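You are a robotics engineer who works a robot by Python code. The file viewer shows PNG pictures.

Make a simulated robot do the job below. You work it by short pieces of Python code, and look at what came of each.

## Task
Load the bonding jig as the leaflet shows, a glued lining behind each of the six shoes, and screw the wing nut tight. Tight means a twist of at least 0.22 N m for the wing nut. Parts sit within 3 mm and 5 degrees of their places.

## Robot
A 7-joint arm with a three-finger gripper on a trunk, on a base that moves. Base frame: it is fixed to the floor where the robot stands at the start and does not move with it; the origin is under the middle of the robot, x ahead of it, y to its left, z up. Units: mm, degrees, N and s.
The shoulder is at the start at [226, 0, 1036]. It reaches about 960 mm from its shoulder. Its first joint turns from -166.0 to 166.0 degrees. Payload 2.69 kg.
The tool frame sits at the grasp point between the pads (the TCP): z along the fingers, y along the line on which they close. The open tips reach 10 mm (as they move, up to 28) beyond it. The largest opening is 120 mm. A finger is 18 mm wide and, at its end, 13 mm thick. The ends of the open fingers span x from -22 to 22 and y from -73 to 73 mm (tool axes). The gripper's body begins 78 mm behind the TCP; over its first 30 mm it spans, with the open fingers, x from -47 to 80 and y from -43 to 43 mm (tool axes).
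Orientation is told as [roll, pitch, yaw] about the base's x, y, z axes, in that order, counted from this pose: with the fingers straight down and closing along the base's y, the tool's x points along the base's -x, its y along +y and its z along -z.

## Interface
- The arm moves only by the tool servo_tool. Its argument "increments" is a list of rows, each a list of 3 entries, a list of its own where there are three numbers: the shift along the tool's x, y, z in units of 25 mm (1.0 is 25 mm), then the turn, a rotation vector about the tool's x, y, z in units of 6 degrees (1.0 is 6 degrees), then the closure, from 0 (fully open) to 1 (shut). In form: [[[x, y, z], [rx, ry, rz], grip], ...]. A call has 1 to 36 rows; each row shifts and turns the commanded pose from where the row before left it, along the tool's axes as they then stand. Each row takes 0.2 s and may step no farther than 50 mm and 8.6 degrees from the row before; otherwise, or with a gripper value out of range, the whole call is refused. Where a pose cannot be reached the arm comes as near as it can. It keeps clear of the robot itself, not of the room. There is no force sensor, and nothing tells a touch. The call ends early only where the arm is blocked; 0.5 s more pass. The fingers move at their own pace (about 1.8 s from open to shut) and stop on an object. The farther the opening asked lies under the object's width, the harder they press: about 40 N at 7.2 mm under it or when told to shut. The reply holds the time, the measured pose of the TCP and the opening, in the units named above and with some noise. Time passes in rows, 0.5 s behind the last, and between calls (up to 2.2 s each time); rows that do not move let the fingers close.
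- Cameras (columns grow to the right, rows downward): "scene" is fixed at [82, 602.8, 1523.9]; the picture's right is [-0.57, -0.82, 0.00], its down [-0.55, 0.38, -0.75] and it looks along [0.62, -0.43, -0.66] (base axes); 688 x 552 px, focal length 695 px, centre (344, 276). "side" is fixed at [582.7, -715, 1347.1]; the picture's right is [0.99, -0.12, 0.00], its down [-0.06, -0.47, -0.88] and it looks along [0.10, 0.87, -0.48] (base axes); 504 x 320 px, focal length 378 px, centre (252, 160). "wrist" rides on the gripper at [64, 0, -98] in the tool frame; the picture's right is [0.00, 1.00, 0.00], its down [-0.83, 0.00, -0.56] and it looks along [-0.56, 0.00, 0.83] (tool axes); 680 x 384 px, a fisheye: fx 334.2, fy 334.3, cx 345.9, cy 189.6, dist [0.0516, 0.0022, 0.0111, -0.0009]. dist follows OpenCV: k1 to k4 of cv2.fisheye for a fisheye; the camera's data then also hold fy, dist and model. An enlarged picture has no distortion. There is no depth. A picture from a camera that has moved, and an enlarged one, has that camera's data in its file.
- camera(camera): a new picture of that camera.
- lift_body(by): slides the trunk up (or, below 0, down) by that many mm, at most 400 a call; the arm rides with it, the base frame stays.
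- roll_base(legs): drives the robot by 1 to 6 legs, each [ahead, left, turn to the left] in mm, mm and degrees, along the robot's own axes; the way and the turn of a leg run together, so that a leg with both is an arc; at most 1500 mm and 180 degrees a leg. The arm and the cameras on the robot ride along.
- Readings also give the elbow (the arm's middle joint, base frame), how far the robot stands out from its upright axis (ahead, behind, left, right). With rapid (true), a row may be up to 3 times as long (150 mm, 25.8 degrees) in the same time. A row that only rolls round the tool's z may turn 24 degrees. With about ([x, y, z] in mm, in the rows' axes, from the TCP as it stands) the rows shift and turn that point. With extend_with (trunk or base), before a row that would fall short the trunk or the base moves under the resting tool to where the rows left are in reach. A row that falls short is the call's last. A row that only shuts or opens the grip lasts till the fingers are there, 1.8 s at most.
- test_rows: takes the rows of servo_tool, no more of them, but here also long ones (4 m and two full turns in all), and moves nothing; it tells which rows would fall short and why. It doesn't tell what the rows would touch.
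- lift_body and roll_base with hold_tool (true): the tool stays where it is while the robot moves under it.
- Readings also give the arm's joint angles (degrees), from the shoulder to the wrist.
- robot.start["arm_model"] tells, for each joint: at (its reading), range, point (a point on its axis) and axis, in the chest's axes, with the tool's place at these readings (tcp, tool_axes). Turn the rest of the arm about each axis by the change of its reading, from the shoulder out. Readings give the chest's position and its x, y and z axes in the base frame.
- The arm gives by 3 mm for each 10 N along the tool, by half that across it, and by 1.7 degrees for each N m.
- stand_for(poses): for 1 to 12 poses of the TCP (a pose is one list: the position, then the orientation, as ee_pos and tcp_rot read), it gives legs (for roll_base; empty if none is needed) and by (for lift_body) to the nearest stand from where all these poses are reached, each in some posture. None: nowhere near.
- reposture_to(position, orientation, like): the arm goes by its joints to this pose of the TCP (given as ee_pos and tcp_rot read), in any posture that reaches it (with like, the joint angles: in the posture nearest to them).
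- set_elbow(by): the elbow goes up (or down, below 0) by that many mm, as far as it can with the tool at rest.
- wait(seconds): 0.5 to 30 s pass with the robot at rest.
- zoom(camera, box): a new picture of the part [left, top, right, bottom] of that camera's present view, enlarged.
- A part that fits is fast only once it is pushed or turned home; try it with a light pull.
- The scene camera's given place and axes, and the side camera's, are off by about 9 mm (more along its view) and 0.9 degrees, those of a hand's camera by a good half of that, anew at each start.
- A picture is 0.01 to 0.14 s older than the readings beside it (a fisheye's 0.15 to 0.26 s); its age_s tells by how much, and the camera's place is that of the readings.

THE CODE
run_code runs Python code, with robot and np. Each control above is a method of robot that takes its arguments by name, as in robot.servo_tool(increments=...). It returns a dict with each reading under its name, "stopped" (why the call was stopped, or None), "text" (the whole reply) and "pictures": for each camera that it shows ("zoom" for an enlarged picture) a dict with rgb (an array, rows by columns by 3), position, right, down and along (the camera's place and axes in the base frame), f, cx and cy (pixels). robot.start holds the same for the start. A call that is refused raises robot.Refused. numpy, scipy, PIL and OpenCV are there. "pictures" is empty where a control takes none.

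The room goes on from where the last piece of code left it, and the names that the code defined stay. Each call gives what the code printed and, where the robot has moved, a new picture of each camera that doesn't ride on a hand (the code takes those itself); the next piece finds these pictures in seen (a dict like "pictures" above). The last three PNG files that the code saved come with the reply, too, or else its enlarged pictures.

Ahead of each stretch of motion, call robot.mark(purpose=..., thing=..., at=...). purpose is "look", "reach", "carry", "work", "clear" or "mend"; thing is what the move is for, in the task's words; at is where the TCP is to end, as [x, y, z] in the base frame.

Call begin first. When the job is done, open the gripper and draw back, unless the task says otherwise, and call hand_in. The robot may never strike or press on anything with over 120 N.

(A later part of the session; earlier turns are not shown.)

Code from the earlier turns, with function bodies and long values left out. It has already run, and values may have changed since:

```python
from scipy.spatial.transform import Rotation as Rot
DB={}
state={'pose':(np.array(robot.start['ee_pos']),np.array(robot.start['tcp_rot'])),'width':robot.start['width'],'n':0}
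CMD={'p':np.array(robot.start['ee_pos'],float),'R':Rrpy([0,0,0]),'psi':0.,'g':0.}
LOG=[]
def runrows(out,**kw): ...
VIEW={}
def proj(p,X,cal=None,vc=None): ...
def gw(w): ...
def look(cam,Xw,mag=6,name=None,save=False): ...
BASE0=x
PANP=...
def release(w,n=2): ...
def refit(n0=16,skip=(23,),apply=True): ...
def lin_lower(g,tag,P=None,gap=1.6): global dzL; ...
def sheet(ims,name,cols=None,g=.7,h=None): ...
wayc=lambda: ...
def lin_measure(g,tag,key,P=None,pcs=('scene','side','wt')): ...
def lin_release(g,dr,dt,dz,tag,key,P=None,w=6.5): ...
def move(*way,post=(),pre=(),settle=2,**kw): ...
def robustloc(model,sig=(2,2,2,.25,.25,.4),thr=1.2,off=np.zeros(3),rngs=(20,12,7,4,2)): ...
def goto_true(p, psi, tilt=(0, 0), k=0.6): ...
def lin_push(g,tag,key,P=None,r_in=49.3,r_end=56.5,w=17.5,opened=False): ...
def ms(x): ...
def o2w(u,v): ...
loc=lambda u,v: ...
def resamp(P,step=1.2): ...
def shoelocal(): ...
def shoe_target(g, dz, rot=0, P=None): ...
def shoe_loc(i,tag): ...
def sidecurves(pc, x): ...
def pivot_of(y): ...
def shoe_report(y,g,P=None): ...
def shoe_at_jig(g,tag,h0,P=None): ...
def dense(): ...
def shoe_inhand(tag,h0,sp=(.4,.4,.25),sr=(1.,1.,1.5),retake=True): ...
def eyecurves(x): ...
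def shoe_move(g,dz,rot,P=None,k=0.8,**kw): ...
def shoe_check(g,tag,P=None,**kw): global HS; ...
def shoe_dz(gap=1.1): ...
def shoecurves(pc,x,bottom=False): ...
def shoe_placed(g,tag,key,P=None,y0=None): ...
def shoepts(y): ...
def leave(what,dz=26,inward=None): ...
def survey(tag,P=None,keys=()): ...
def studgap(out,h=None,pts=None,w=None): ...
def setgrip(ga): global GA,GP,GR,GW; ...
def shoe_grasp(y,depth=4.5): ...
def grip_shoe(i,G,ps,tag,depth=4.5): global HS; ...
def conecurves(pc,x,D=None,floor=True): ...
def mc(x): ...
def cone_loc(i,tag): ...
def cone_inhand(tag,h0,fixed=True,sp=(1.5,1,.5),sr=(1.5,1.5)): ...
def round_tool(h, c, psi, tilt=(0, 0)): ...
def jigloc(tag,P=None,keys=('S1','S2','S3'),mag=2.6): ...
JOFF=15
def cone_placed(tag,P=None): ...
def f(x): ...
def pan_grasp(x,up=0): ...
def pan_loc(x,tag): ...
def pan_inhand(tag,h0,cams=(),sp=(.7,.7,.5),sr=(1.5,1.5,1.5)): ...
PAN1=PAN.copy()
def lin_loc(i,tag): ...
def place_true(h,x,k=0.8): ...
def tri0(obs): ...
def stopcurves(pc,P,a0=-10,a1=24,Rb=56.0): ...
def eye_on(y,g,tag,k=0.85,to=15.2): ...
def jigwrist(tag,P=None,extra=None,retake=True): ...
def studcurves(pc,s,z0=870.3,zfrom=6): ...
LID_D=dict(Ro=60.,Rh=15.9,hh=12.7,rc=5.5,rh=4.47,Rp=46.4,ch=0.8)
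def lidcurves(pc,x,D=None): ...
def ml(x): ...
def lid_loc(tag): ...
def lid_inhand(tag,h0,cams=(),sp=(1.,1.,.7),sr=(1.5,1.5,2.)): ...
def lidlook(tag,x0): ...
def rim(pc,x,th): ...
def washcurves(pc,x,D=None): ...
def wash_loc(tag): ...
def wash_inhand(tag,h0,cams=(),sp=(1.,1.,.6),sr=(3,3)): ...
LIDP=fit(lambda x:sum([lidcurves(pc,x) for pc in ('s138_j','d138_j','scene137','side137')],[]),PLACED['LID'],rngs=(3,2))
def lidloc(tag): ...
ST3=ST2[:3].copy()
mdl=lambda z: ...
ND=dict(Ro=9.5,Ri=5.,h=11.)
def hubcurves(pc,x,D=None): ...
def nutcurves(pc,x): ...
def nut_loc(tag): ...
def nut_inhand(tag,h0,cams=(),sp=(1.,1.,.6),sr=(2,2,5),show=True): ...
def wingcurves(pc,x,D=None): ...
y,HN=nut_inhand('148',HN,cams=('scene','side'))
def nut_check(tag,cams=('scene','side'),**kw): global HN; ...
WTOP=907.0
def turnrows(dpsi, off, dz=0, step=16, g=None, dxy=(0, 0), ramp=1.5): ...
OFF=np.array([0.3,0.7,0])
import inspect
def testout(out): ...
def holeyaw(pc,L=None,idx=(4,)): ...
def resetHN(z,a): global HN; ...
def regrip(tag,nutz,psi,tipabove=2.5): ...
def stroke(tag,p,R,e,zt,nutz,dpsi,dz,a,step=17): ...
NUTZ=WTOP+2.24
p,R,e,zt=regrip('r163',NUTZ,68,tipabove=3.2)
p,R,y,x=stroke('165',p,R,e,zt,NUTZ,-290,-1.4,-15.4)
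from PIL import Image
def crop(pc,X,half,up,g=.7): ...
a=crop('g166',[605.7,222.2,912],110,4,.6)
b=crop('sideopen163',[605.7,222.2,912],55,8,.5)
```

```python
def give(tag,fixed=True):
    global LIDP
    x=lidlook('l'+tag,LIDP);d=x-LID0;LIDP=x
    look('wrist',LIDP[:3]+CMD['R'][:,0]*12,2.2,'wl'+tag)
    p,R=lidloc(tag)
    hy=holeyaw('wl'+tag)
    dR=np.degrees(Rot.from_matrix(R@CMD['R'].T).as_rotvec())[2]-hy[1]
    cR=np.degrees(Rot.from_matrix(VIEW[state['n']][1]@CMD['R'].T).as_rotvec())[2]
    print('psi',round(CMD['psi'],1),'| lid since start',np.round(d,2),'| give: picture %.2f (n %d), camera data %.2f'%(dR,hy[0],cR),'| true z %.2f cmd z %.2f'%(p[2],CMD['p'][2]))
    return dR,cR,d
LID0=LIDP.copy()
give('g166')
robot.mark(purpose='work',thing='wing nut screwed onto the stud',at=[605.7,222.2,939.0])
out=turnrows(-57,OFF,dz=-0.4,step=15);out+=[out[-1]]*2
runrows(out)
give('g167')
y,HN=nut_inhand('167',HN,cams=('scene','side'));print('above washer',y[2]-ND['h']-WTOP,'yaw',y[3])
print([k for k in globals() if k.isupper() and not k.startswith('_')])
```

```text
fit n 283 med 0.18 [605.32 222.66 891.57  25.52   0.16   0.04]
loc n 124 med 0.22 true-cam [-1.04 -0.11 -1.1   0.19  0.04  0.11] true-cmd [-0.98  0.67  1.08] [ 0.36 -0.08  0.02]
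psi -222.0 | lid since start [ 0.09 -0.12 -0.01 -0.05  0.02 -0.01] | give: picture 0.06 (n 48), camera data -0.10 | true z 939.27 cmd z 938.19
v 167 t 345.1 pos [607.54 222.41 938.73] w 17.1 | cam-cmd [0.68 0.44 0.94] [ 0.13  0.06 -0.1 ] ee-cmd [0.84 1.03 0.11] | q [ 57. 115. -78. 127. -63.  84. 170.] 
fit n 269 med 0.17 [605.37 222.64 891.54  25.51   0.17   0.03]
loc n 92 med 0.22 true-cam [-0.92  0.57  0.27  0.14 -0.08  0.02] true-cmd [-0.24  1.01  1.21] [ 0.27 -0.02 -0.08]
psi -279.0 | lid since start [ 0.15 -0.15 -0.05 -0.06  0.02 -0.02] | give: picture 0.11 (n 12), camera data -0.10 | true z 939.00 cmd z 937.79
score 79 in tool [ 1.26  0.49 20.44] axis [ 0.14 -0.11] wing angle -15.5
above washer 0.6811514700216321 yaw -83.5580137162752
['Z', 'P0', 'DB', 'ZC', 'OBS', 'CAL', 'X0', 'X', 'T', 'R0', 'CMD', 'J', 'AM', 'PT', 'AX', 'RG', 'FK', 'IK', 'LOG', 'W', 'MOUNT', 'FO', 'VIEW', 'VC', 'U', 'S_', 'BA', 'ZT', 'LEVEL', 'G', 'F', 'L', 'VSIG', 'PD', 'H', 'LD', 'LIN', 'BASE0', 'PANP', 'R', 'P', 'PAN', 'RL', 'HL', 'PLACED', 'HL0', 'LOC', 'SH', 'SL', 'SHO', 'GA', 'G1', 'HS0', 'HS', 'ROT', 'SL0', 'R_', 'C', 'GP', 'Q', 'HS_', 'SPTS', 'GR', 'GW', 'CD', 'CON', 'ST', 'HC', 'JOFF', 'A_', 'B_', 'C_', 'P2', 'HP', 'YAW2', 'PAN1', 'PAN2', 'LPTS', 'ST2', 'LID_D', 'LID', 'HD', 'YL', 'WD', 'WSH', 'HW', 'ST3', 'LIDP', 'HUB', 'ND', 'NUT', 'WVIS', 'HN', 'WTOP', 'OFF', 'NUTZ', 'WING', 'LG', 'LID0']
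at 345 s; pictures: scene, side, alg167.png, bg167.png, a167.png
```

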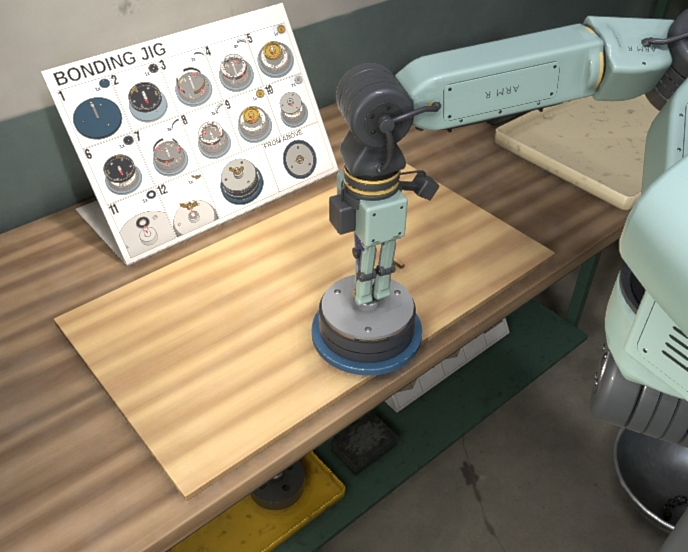

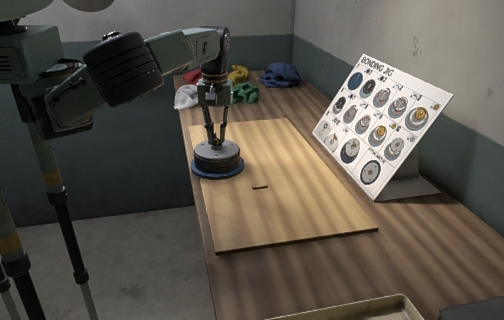

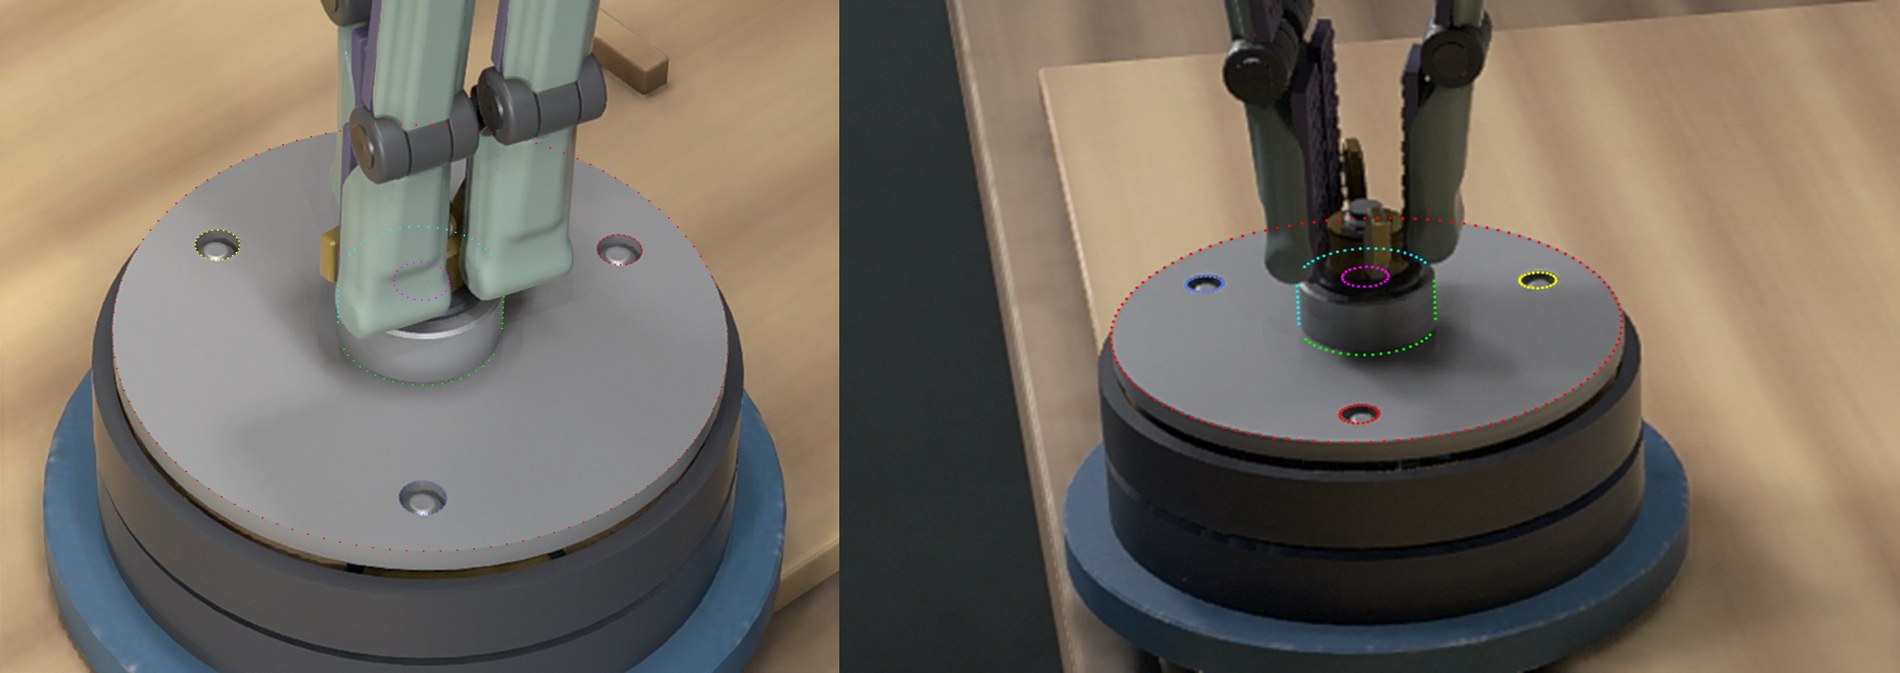

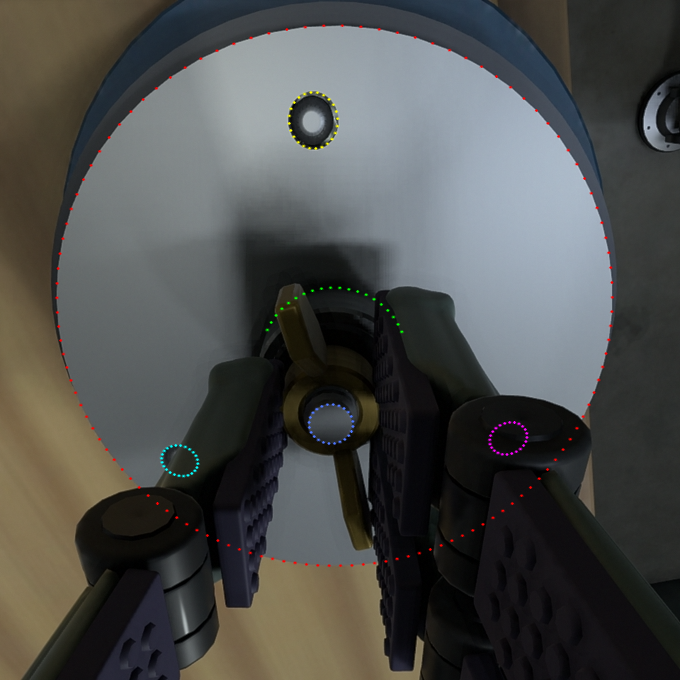

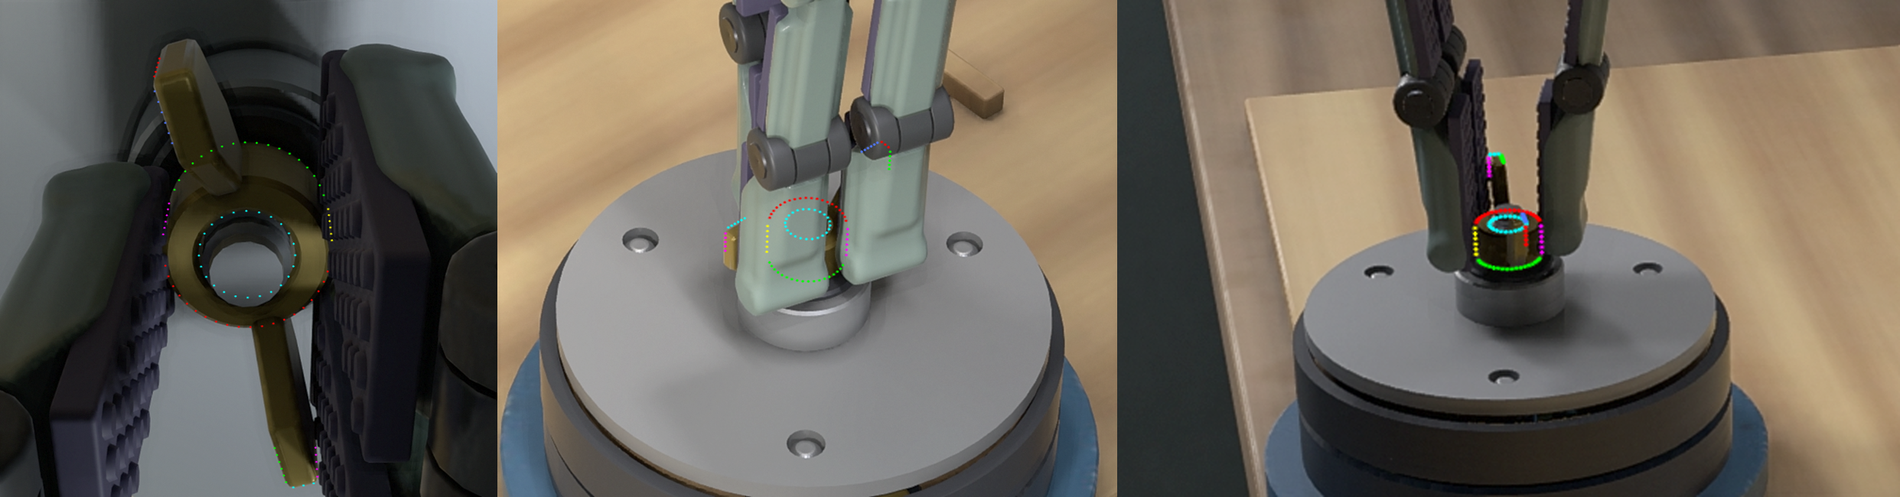

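```python
ST3[:2]+=(LIDP-LID0)[:2];ST3_upd=LIDP.copy()
print('BASE0',BASE0,'PANP',PANP,'PAN1',PAN1,'JOFF',JOFF)
NUTZ=WTOP+0.55
p,R,e,zt=regrip('r168',NUTZ,68,tipabove=3.2)
assert abs(e[0]-.45)<2.5 and abs(e[1]-.8)<1.5 and -1.0<p[2]-zt<2.0,'off centre'
robot.mark(purpose='work',thing='wing nut screwed tight',at=[605.7,222.2,round(p[2]-.6,1)])
move(pre=[gw(8)])
assert 15<state['width']<19.5,state['width']
resetHN(p[2]-(NUTZ+ND['h']),-15.4)
g0=give('g170')
def step(d,dz,st=13):
    out=turnrows(d,OFF,dz=dz,step=st,ramp=1.0);out+=[out[-1]]*2
    runrows(out);return give('g%d'%state['n'])
if abs(g0[2][3])<.5:
    g1=step(-40,-1.2)
```

```text
BASE0 [605.38 221.49 845.72  31.1    0.21  -0.  ] PANP {'O': array([0., 0., 0.]), 'P0': array([46.41,  0.  , 19.2 ]), 'P1': array([-23.21,  40.19,  19.2 ]), 'P2': array([-23.21, -40.19,  19.2 ]), 'H0': array([23.21, 40.19,  0.  ]), 'H1': array([-46.41,   0.  ,   0.  ]), 'H2': array([ 23.21, -40.19,   0.  ])} PAN1 [605.92 222.15 850.28 -34.36   0.07   0.17] JOFF 15
v 168 t 346.3 pos [608.28 221.23 938.68] w 61.2 | cam-cmd [ 1.42 -0.74  0.89] [-0.17  0.15  0.07] ee-cmd [ 1.14  0.33 -0.49] | q [ 57. 114. -78. 127. -63.  85. 170.] 
v 169 t 350.6 pos [607.57 222.72 937.62] w 61.2 | cam-cmd [ 0.69  0.92 -0.28] [-0.04 -0.06  0.4 ] ee-cmd [ 0.62  0.7  -0.2 ] | q [  51.   96.  -70.  127.  -72.  102. -170.] 
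loc n 119 med 0.17 true-cam [-0.61 -0.21  0.75  0.13 -0.08 -0.51] true-cmd [0.08 0.71 0.47] [ 0.09 -0.14 -0.11]
stud in tool [ 0.83  0.8  16.12] true z 938.3696677533178 want 938.2
v 170 t 352.0 pos [607.58 222.99 937.36] w 17.7 | cam-cmd [ 0.7   1.19 -0.54] [-0.01 -0.08  0.42] ee-cmd [0.52 0.6  0.6 ] | q [  51.   96.  -70.  127.  -72.  102. -170.] 
fit n 277 med 0.18 [605.38 222.63 891.55  25.51   0.16   0.05]
loc n 83 med 0.19 true-cam [-1.07 -0.32  0.83  0.1  -0.1  -0.19] true-cmd [-0.38  0.86  0.29] [ 0.08 -0.18  0.22]
psi 68.0 | lid since start [ 0.15 -0.15 -0.04 -0.05  0.01 -0.  ] | give: picture 0.10 (n 12), camera data 0.42 | true z 938.19 cmd z 937.90
v 171 t 353.5 pos [607.3  221.34 937.95] w 17.7 | cam-cmd [0.59 0.03 1.25] [ 0.25 -0.08  0.27] ee-cmd [0.59 0.59 1.7 ] | q [  54.  102.  -72.  127.  -70.   97. -132.] 
fit n 275 med 0.18 [605.34 222.64 891.55  25.48   0.16   0.04]
loc n 130 med 0.18 true-cam [-0.59  0.55  0.14  0.04 -0.07  0.12] true-cmd [-0.01  0.59  1.38] [ 0.29 -0.14  0.4 ]
psi 28.0 | lid since start [ 0.11 -0.15 -0.04 -0.09  0.01 -0.01] | give: picture 0.44 (n 59), camera data 0.27 | true z 938.09 cmd z 936.70
at 354 s; pictures: scene, side, bg170.png, alg171.png, bg171.png
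```

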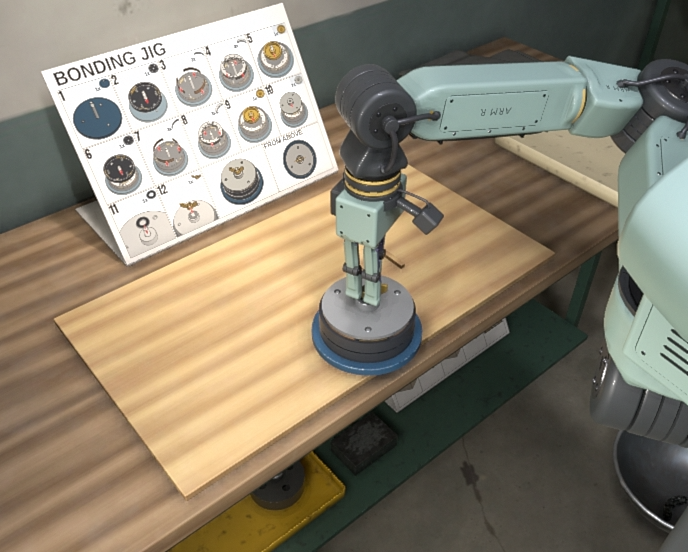

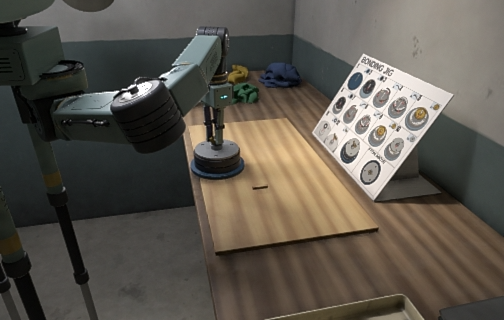

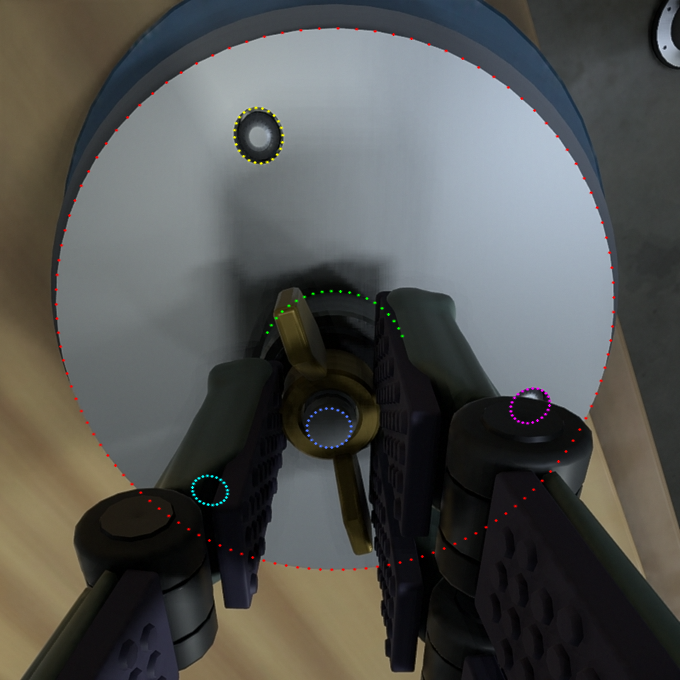

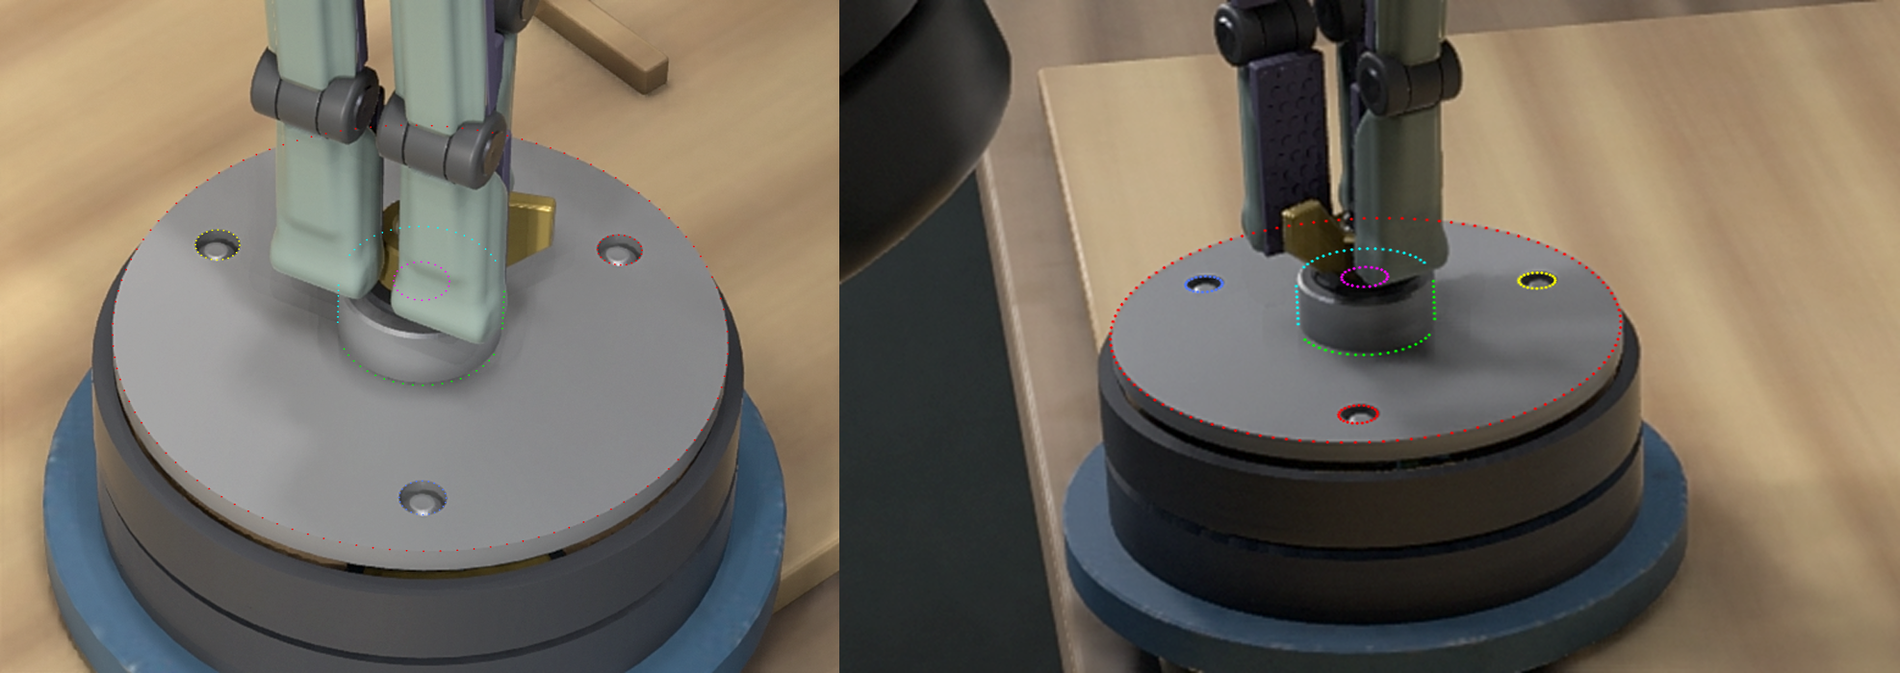

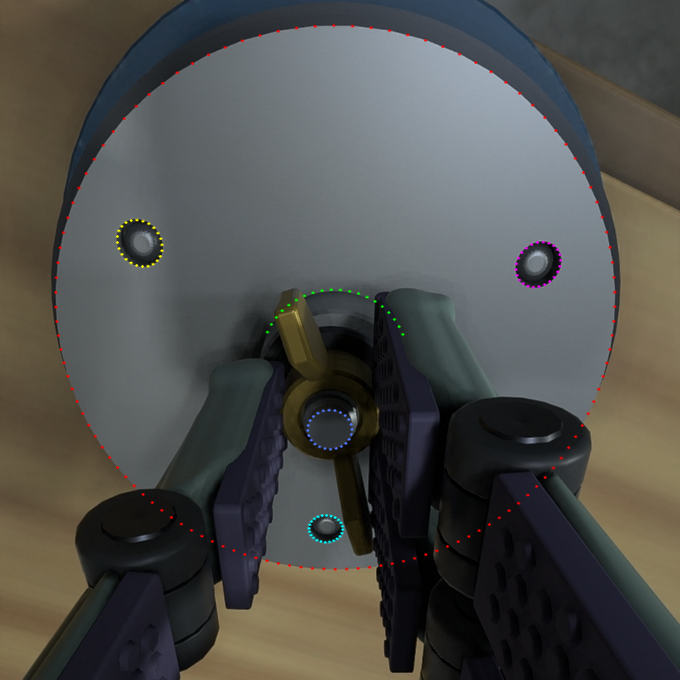

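```python
HIST=[(28,)+g1[:2]]
for i in range(8):
    g=step(-18,-0.25,st=12);HIST.append((CMD['psi'],)+g[:2])
    if abs(g[2][3])>.6 or g[1]>.85 or abs(g[2][2])>.3: break
y,HN=nut_inhand('172',HN,cams=('scene','side'));print('above washer',y[2]-ND['h']-WTOP,'yaw',y[3])
```

```text
v 172 t 354.6 pos [606.8  222.   937.29] w 18.1 | cam-cmd [0.27 0.85 0.84] [-0.02 -0.51  1.02] ee-cmd [0.36 0.75 1.85] | q [  54.  104.  -73.  127.  -69.   94. -115.] 
fit n 272 med 0.16 [605.35 222.6  891.49  25.44   0.16   0.03]
loc n 107 med 0.2 true-cam [-0.54 -0.15  0.64  0.01 -0.05  0.14] true-cmd [-0.27  0.7   1.48] [-0.   -0.56  1.16]
psi 10.0 | lid since start [ 0.12 -0.19 -0.1  -0.13  0.02 -0.02] | give: picture 1.17 (n 39), camera data 1.02 | true z 937.94 cmd z 936.45
score 50 in tool [ 0.66  0.37 19.97] axis [-0.   -0.72] wing angle -17.2
above washer 0.08488922135995836 yaw -151.6728922471878
at 355 s; pictures: scene, side, alg172.png, bg172.png, a172.png
```

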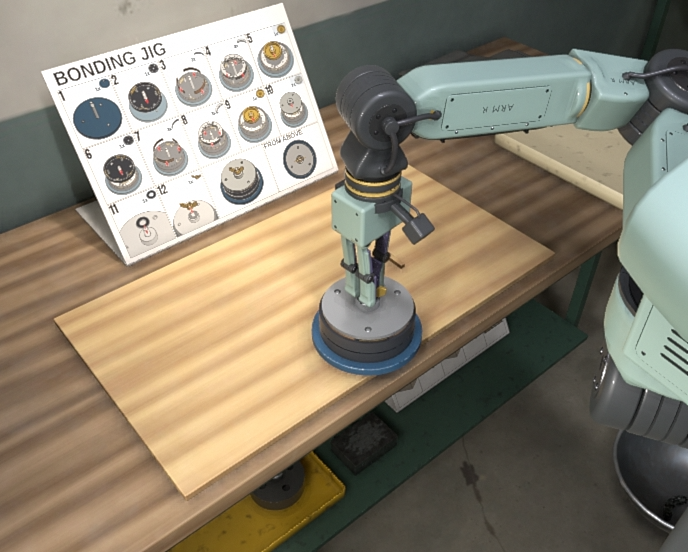

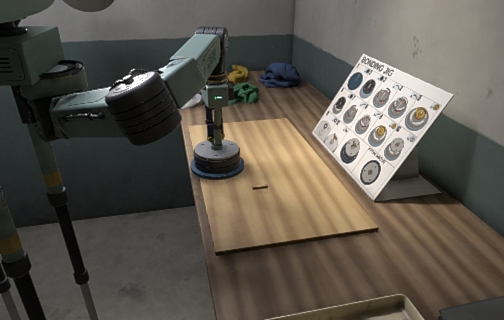

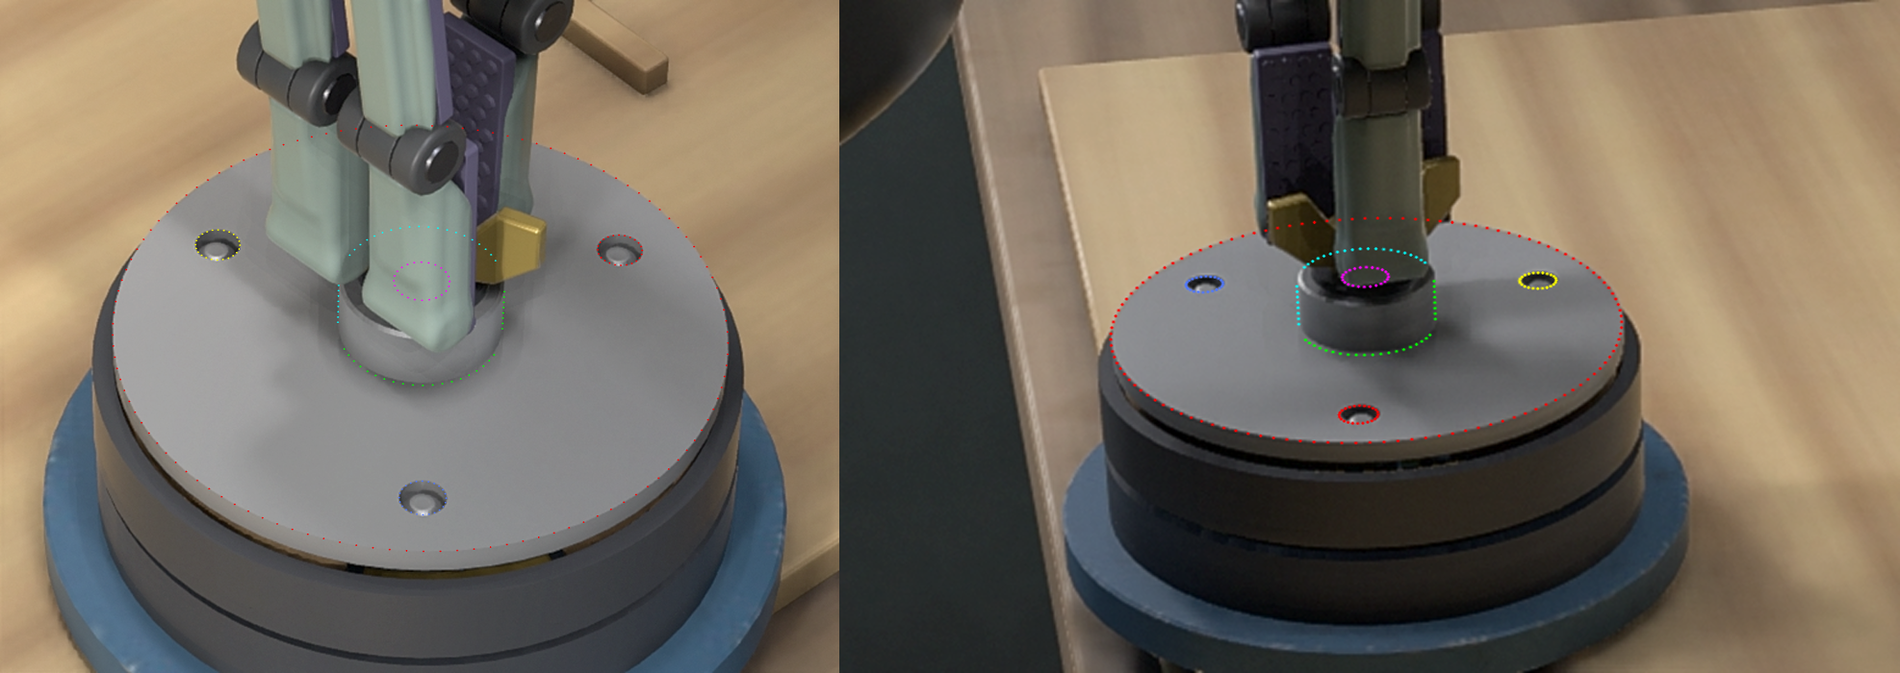

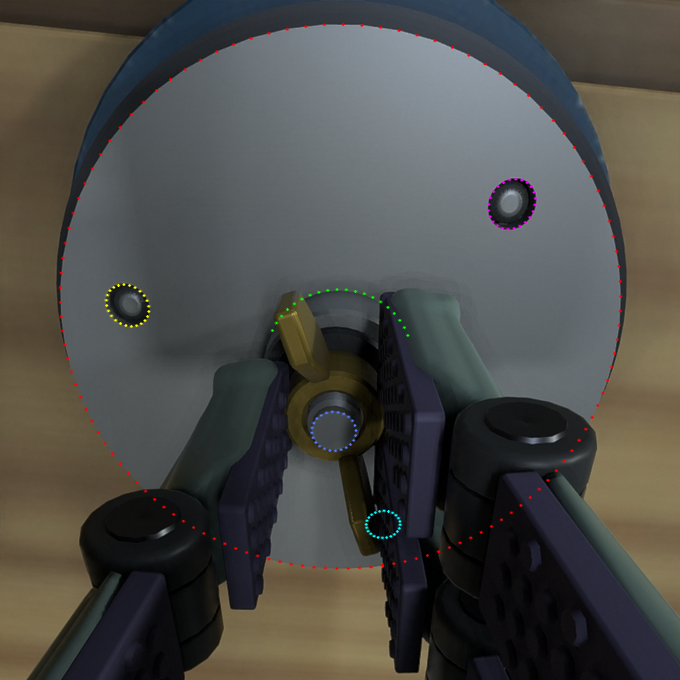

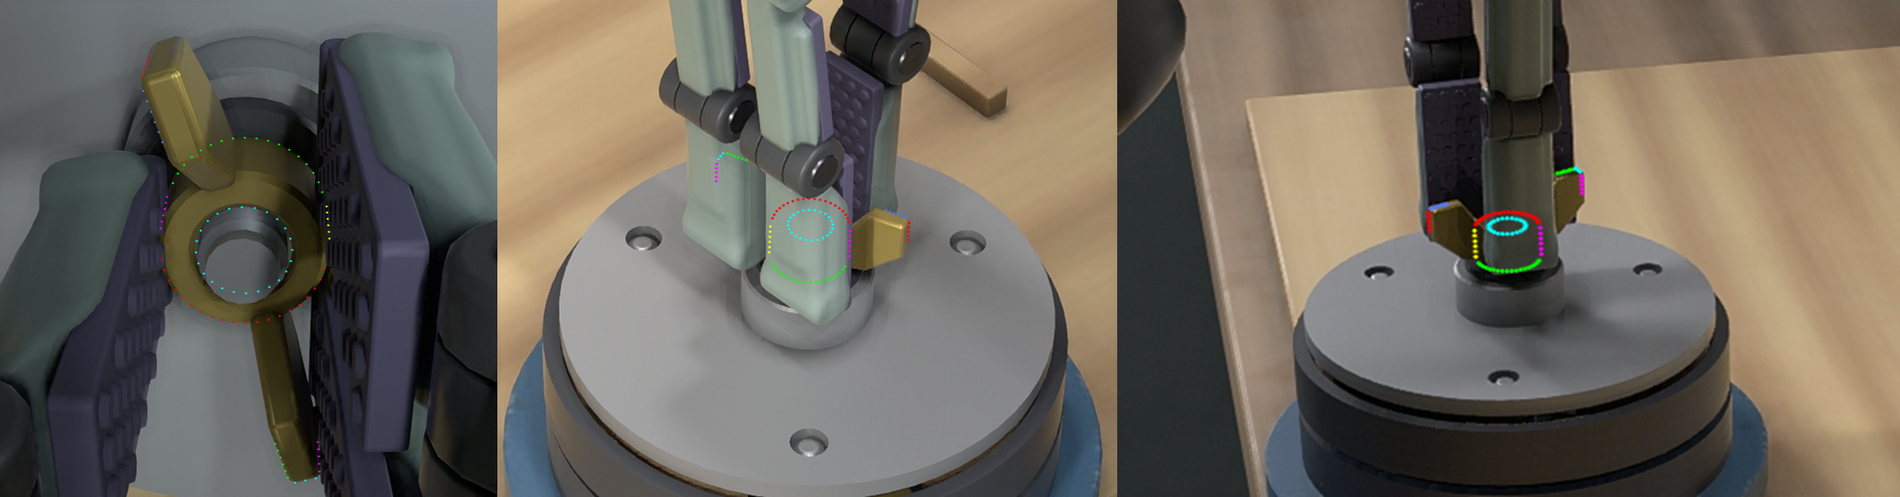

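```python
g=step(-4,-0.05,st=4)
y,HN=nut_inhand('173',HN,cams=('scene','side'));print('above washer',y[2]-ND['h']-WTOP,'yaw',y[3]);print(state['r']['text'])
```

```text
v 173 t 355.5 pos [606.72 221.73 937.07] w 18.1 | cam-cmd [0.23 0.62 0.67] [ 0.09 -0.47  1.07] ee-cmd [0.41 0.78 1.9 ] | q [  54.  105.  -73.  127.  -68.   94. -111.] 
fit n 285 med 0.18 [605.35 222.58 891.49  25.42   0.17   0.02]
loc n 118 med 0.21 true-cam [-0.44  0.02  0.89  0.05  0.01 -0.04] true-cmd [-0.21  0.64  1.55] [ 0.14 -0.46  1.03]
psi 6.0 | lid since start [ 0.12 -0.21 -0.1  -0.15  0.03 -0.03] | give: picture 1.04 (n 38), camera data 1.07 | true z 937.96 cmd z 936.40
score 54 in tool [ 0.79  0.32 19.62] axis [-0.01 -0.31] wing angle -17.4
above washer 0.45207327047000945 yaw -155.60245450630458
time_s: 355.5
ee_pos: [606.9, 221.9, 938.3]
tcp_rot: [0.0, -0.2, 6.7]
width: 18.1
joint angles: [54.4, 104.8, -73.3, 127.2, -68.4, 93.8, -111.3]
elbow: [486.1, -116.6, 1136.9]
joints allow a turn about the tool's z of: [290.0, -60.0]
trunk travel left (down, up): [-613.0, 0.0]
robot x, y, heading: [32.6, 146.3, -0.1]
stands out: [624.0, 306.0, 306.0, 325.0]
chest position: [156.8, 145.4, 1033.8]
chest axes: [[1.0, -0.0028, 0.0002], [0.0028, 1.0, -0.0002], [-0.0002, 0.0002, 1.0]]
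at 356 s; pictures: scene, side, alg173.png, bg173.png, a173.png
```

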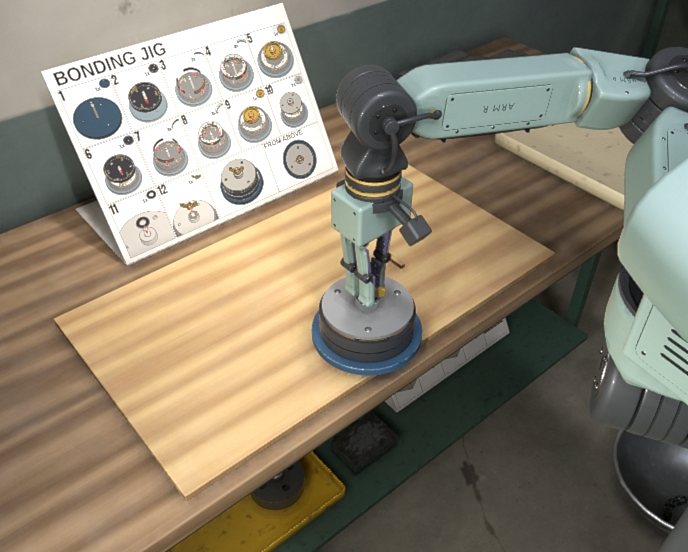

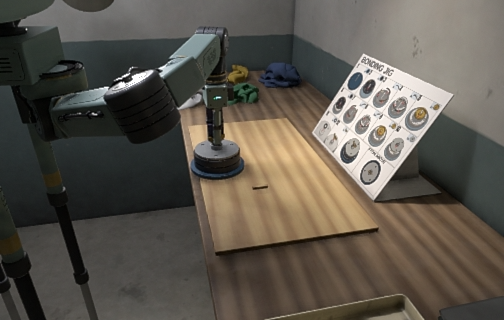

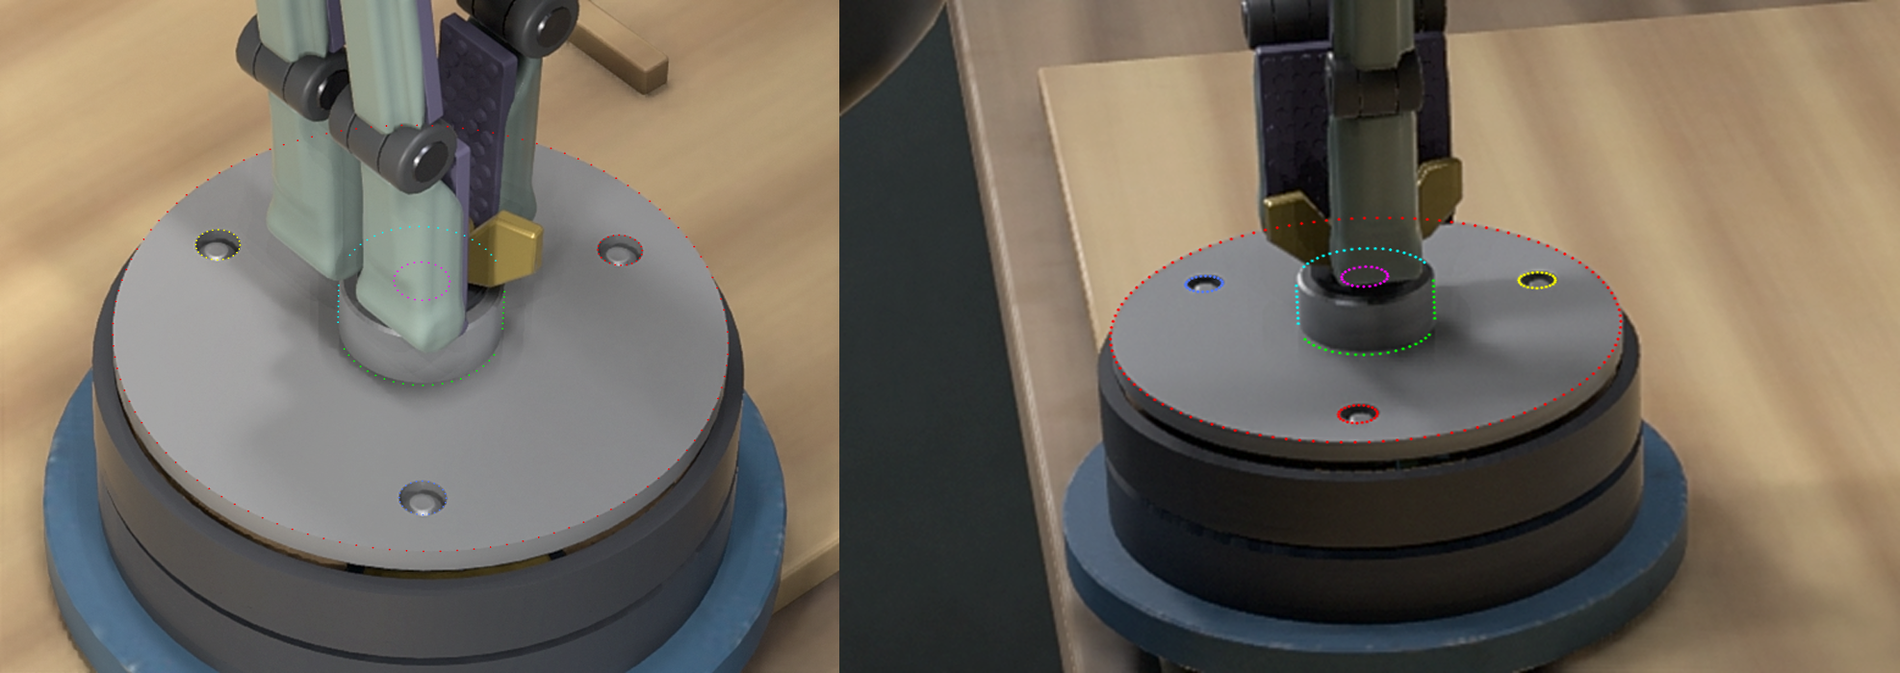

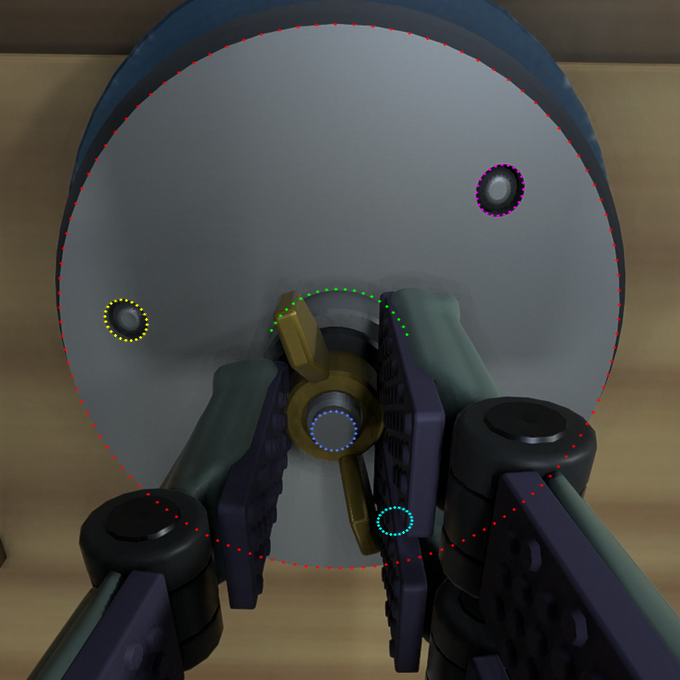

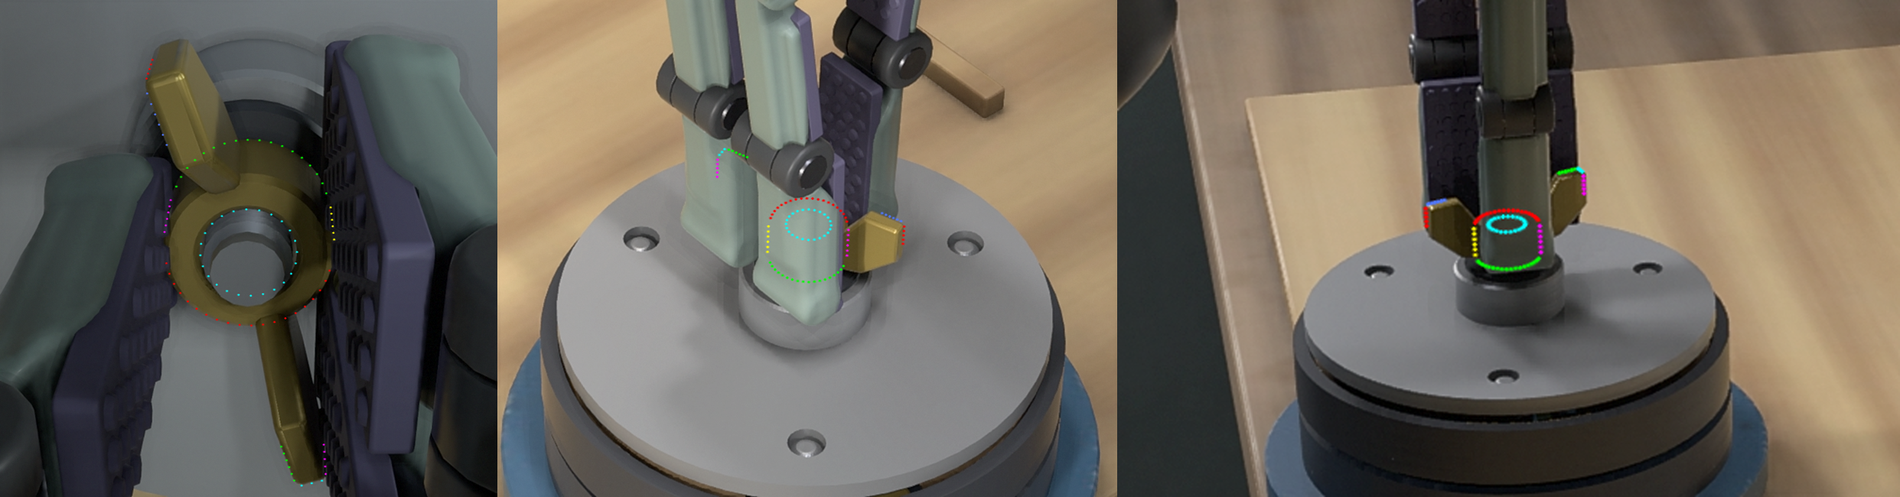

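```python
for l in LOG[-27:]:
    dR=np.degrees(Rot.from_matrix(l['vR']@l['cR'].T).as_rotvec());cy=np.degrees(np.arctan2(-l['cR'][1,0],-l['cR'][0,0]))
    print(l['n'],'cmd yaw %.1f'%cy,'w',l['w'],'cam-cmd',np.round(dR,2),'read-cmd %.1f'%((l['rpy'][2]-cy+180)%360-180),'q7',l['q'][6],'dp(tool)',np.round(l['cR'].T@(l['vp']-l['cp']),2))
ims=[]
for k in ['wlg170','wlg171','wlg172','wlg173']:
    p=DB[k];u=int(p['cx']);v=int(p['cy']);im=(p['rgb'][v-215:v+90,u-90:u+70]/255.)**.6
    ims.append(np.array(Image.fromarray((im*255).astype('uint8')).resize((480,915),Image.BICUBIC)))
Image.fromarray(np.hstack(ims)).save('cmp.png')
```

```text
147 cmd yaw -83.7 w 17.2 cam-cmd [ 0.03 -0.03  0.05] read-cmd -0.1 q7 -41.6 dp(tool) [-0.38 -0.19  0.58]
148 cmd yaw 57.0 w 17.2 cam-cmd [-0.01 -0.17  0.27] read-cmd -0.0 q7 -159.0 dp(tool) [ 1.6  -0.18  0.45]
149 cmd yaw 57.0 w 17.2 cam-cmd [ 0.08 -0.04  0.27] read-cmd -0.0 q7 -159.0 dp(tool) [-0.69 -0.57  0.53]
150 cmd yaw 57.0 w 17.2 cam-cmd [-0.1  -0.1   0.27] read-cmd -0.0 q7 -159.0 dp(tool) [ 0.49 -1.23  0.96]
151 cmd yaw 57.0 w 17.2 cam-cmd [-0.04 -0.18  0.29] read-cmd -0.0 q7 -158.9 dp(tool) [-0.32 -1.38 -0.14]
152 cmd yaw 57.0 w 17.2 cam-cmd [-0.   -0.21  0.29] read-cmd -0.0 q7 -158.9 dp(tool) [-0.25 -1.35 -4.2 ]
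153 cmd yaw -113.0 w 17.2 cam-cmd [ 0.2  -0.41  0.51] read-cmd 0.2 q7 6.3 dp(tool) [ 0.8  -1.25 -2.23]
154 cmd yaw 81.0 w 17.2 cam-cmd [ 0.01 -0.18  0.35] read-cmd -0.0 q7 171.3 dp(tool) [-0.18 -0.44 -2.4 ]
155 cmd yaw 81.0 w 62.0 cam-cmd [ 0.06 -0.23  0.17] read-cmd -0.1 q7 171.4 dp(tool) [ 0.36 -1.14  1.04]
156 cmd yaw 68.0 w 62.0 cam-cmd [0.07 0.06 0.23] read-cmd -0.0 q7 -170.1 dp(tool) [-0.89 -0.99 -0.6 ]
157 cmd yaw 68.0 w 17.5 cam-cmd [0.08 0.11 0.42] read-cmd 0.1 q7 -170.1 dp(tool) [ 0.78 -0.62 -0.08]
158 cmd yaw 81.0 w 17.5 cam-cmd [ 0.02 -0.23 -0.12] read-cmd -0.4 q7 171.3 dp(tool) [ 1.39 -0.5   0.85]
159 cmd yaw 81.0 w 62.5 cam-cmd [ 0.04 -0.28 -0.15] read-cmd -0.4 q7 171.4 dp(tool) [ 1.36 -0.53  0.62]
160 cmd yaw 68.0 w 62.5 cam-cmd [ 0.19 -0.02  0.38] read-cmd 0.2 q7 -169.3 dp(tool) [ 0.56 -1.25  0.58]
161 cmd yaw 68.0 w 17.6 cam-cmd [0.21 0.01 0.44] read-cmd 0.2 q7 -169.2 dp(tool) [ 0.28 -0.47  0.68]
162 cmd yaw 81.0 w 17.6 cam-cmd [ 0.19  0.01 -0.07] read-cmd -0.3 q7 170.8 dp(tool) [ 0.39 -0.39  0.63]
163 cmd yaw 81.0 w 62.4 cam-cmd [ 0.18  0.01 -0.13] read-cmd -0.3 q7 170.9 dp(tool) [ 0.42 -0.36  0.64]
164 cmd yaw 68.0 w 62.4 cam-cmd [0.09 0.04 0.24] read-cmd -0.1 q7 -169.5 dp(tool) [-0.73  0.01 -1.12]
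165 cmd yaw 68.0 w 17.1 cam-cmd [0.12 0.06 0.2 ] read-cmd -0.1 q7 -169.4 dp(tool) [-1.03  0.44 -0.85]
166 cmd yaw 138.0 w 17.1 cam-cmd [ 0.17 -0.12 -0.1 ] read-cmd -0.3 q7 116.3 dp(tool) [-0.49 -0.61 -2.18]
167 cmd yaw 81.0 w 17.1 cam-cmd [ 0.13  0.06 -0.1 ] read-cmd -0.4 q7 170.5 dp(tool) [-0.54 -0.6  -0.94]
168 cmd yaw 81.0 w 61.2 cam-cmd [-0.17  0.15  0.07] read-cmd -0.2 q7 170.3 dp(tool) [ 0.51 -1.51 -0.9 ]
169 cmd yaw 68.0 w 61.2 cam-cmd [-0.04 -0.06  0.4 ] read-cmd 0.1 q7 -169.5 dp(tool) [-1.11 -0.29  0.28]
170 cmd yaw 68.0 w 17.7 cam-cmd [-0.01 -0.08  0.42] read-cmd 0.1 q7 -169.5 dp(tool) [-1.36 -0.2   0.54]
171 cmd yaw 28.0 w 17.7 cam-cmd [ 0.25 -0.08  0.27] read-cmd -0.0 q7 -131.6 dp(tool) [-0.53 -0.25 -1.25]
172 cmd yaw 10.0 w 18.1 cam-cmd [-0.02 -0.51  1.02] read-cmd 0.7 q7 -115.0 dp(tool) [-0.41  0.79 -0.84]
173 cmd yaw 6.0 w 18.1 cam-cmd [ 0.09 -0.47  1.07] read-cmd 0.7 q7 -111.3 dp(tool) [-0.29  0.59 -0.67]
at 356 s; pictures: cmp.png
```

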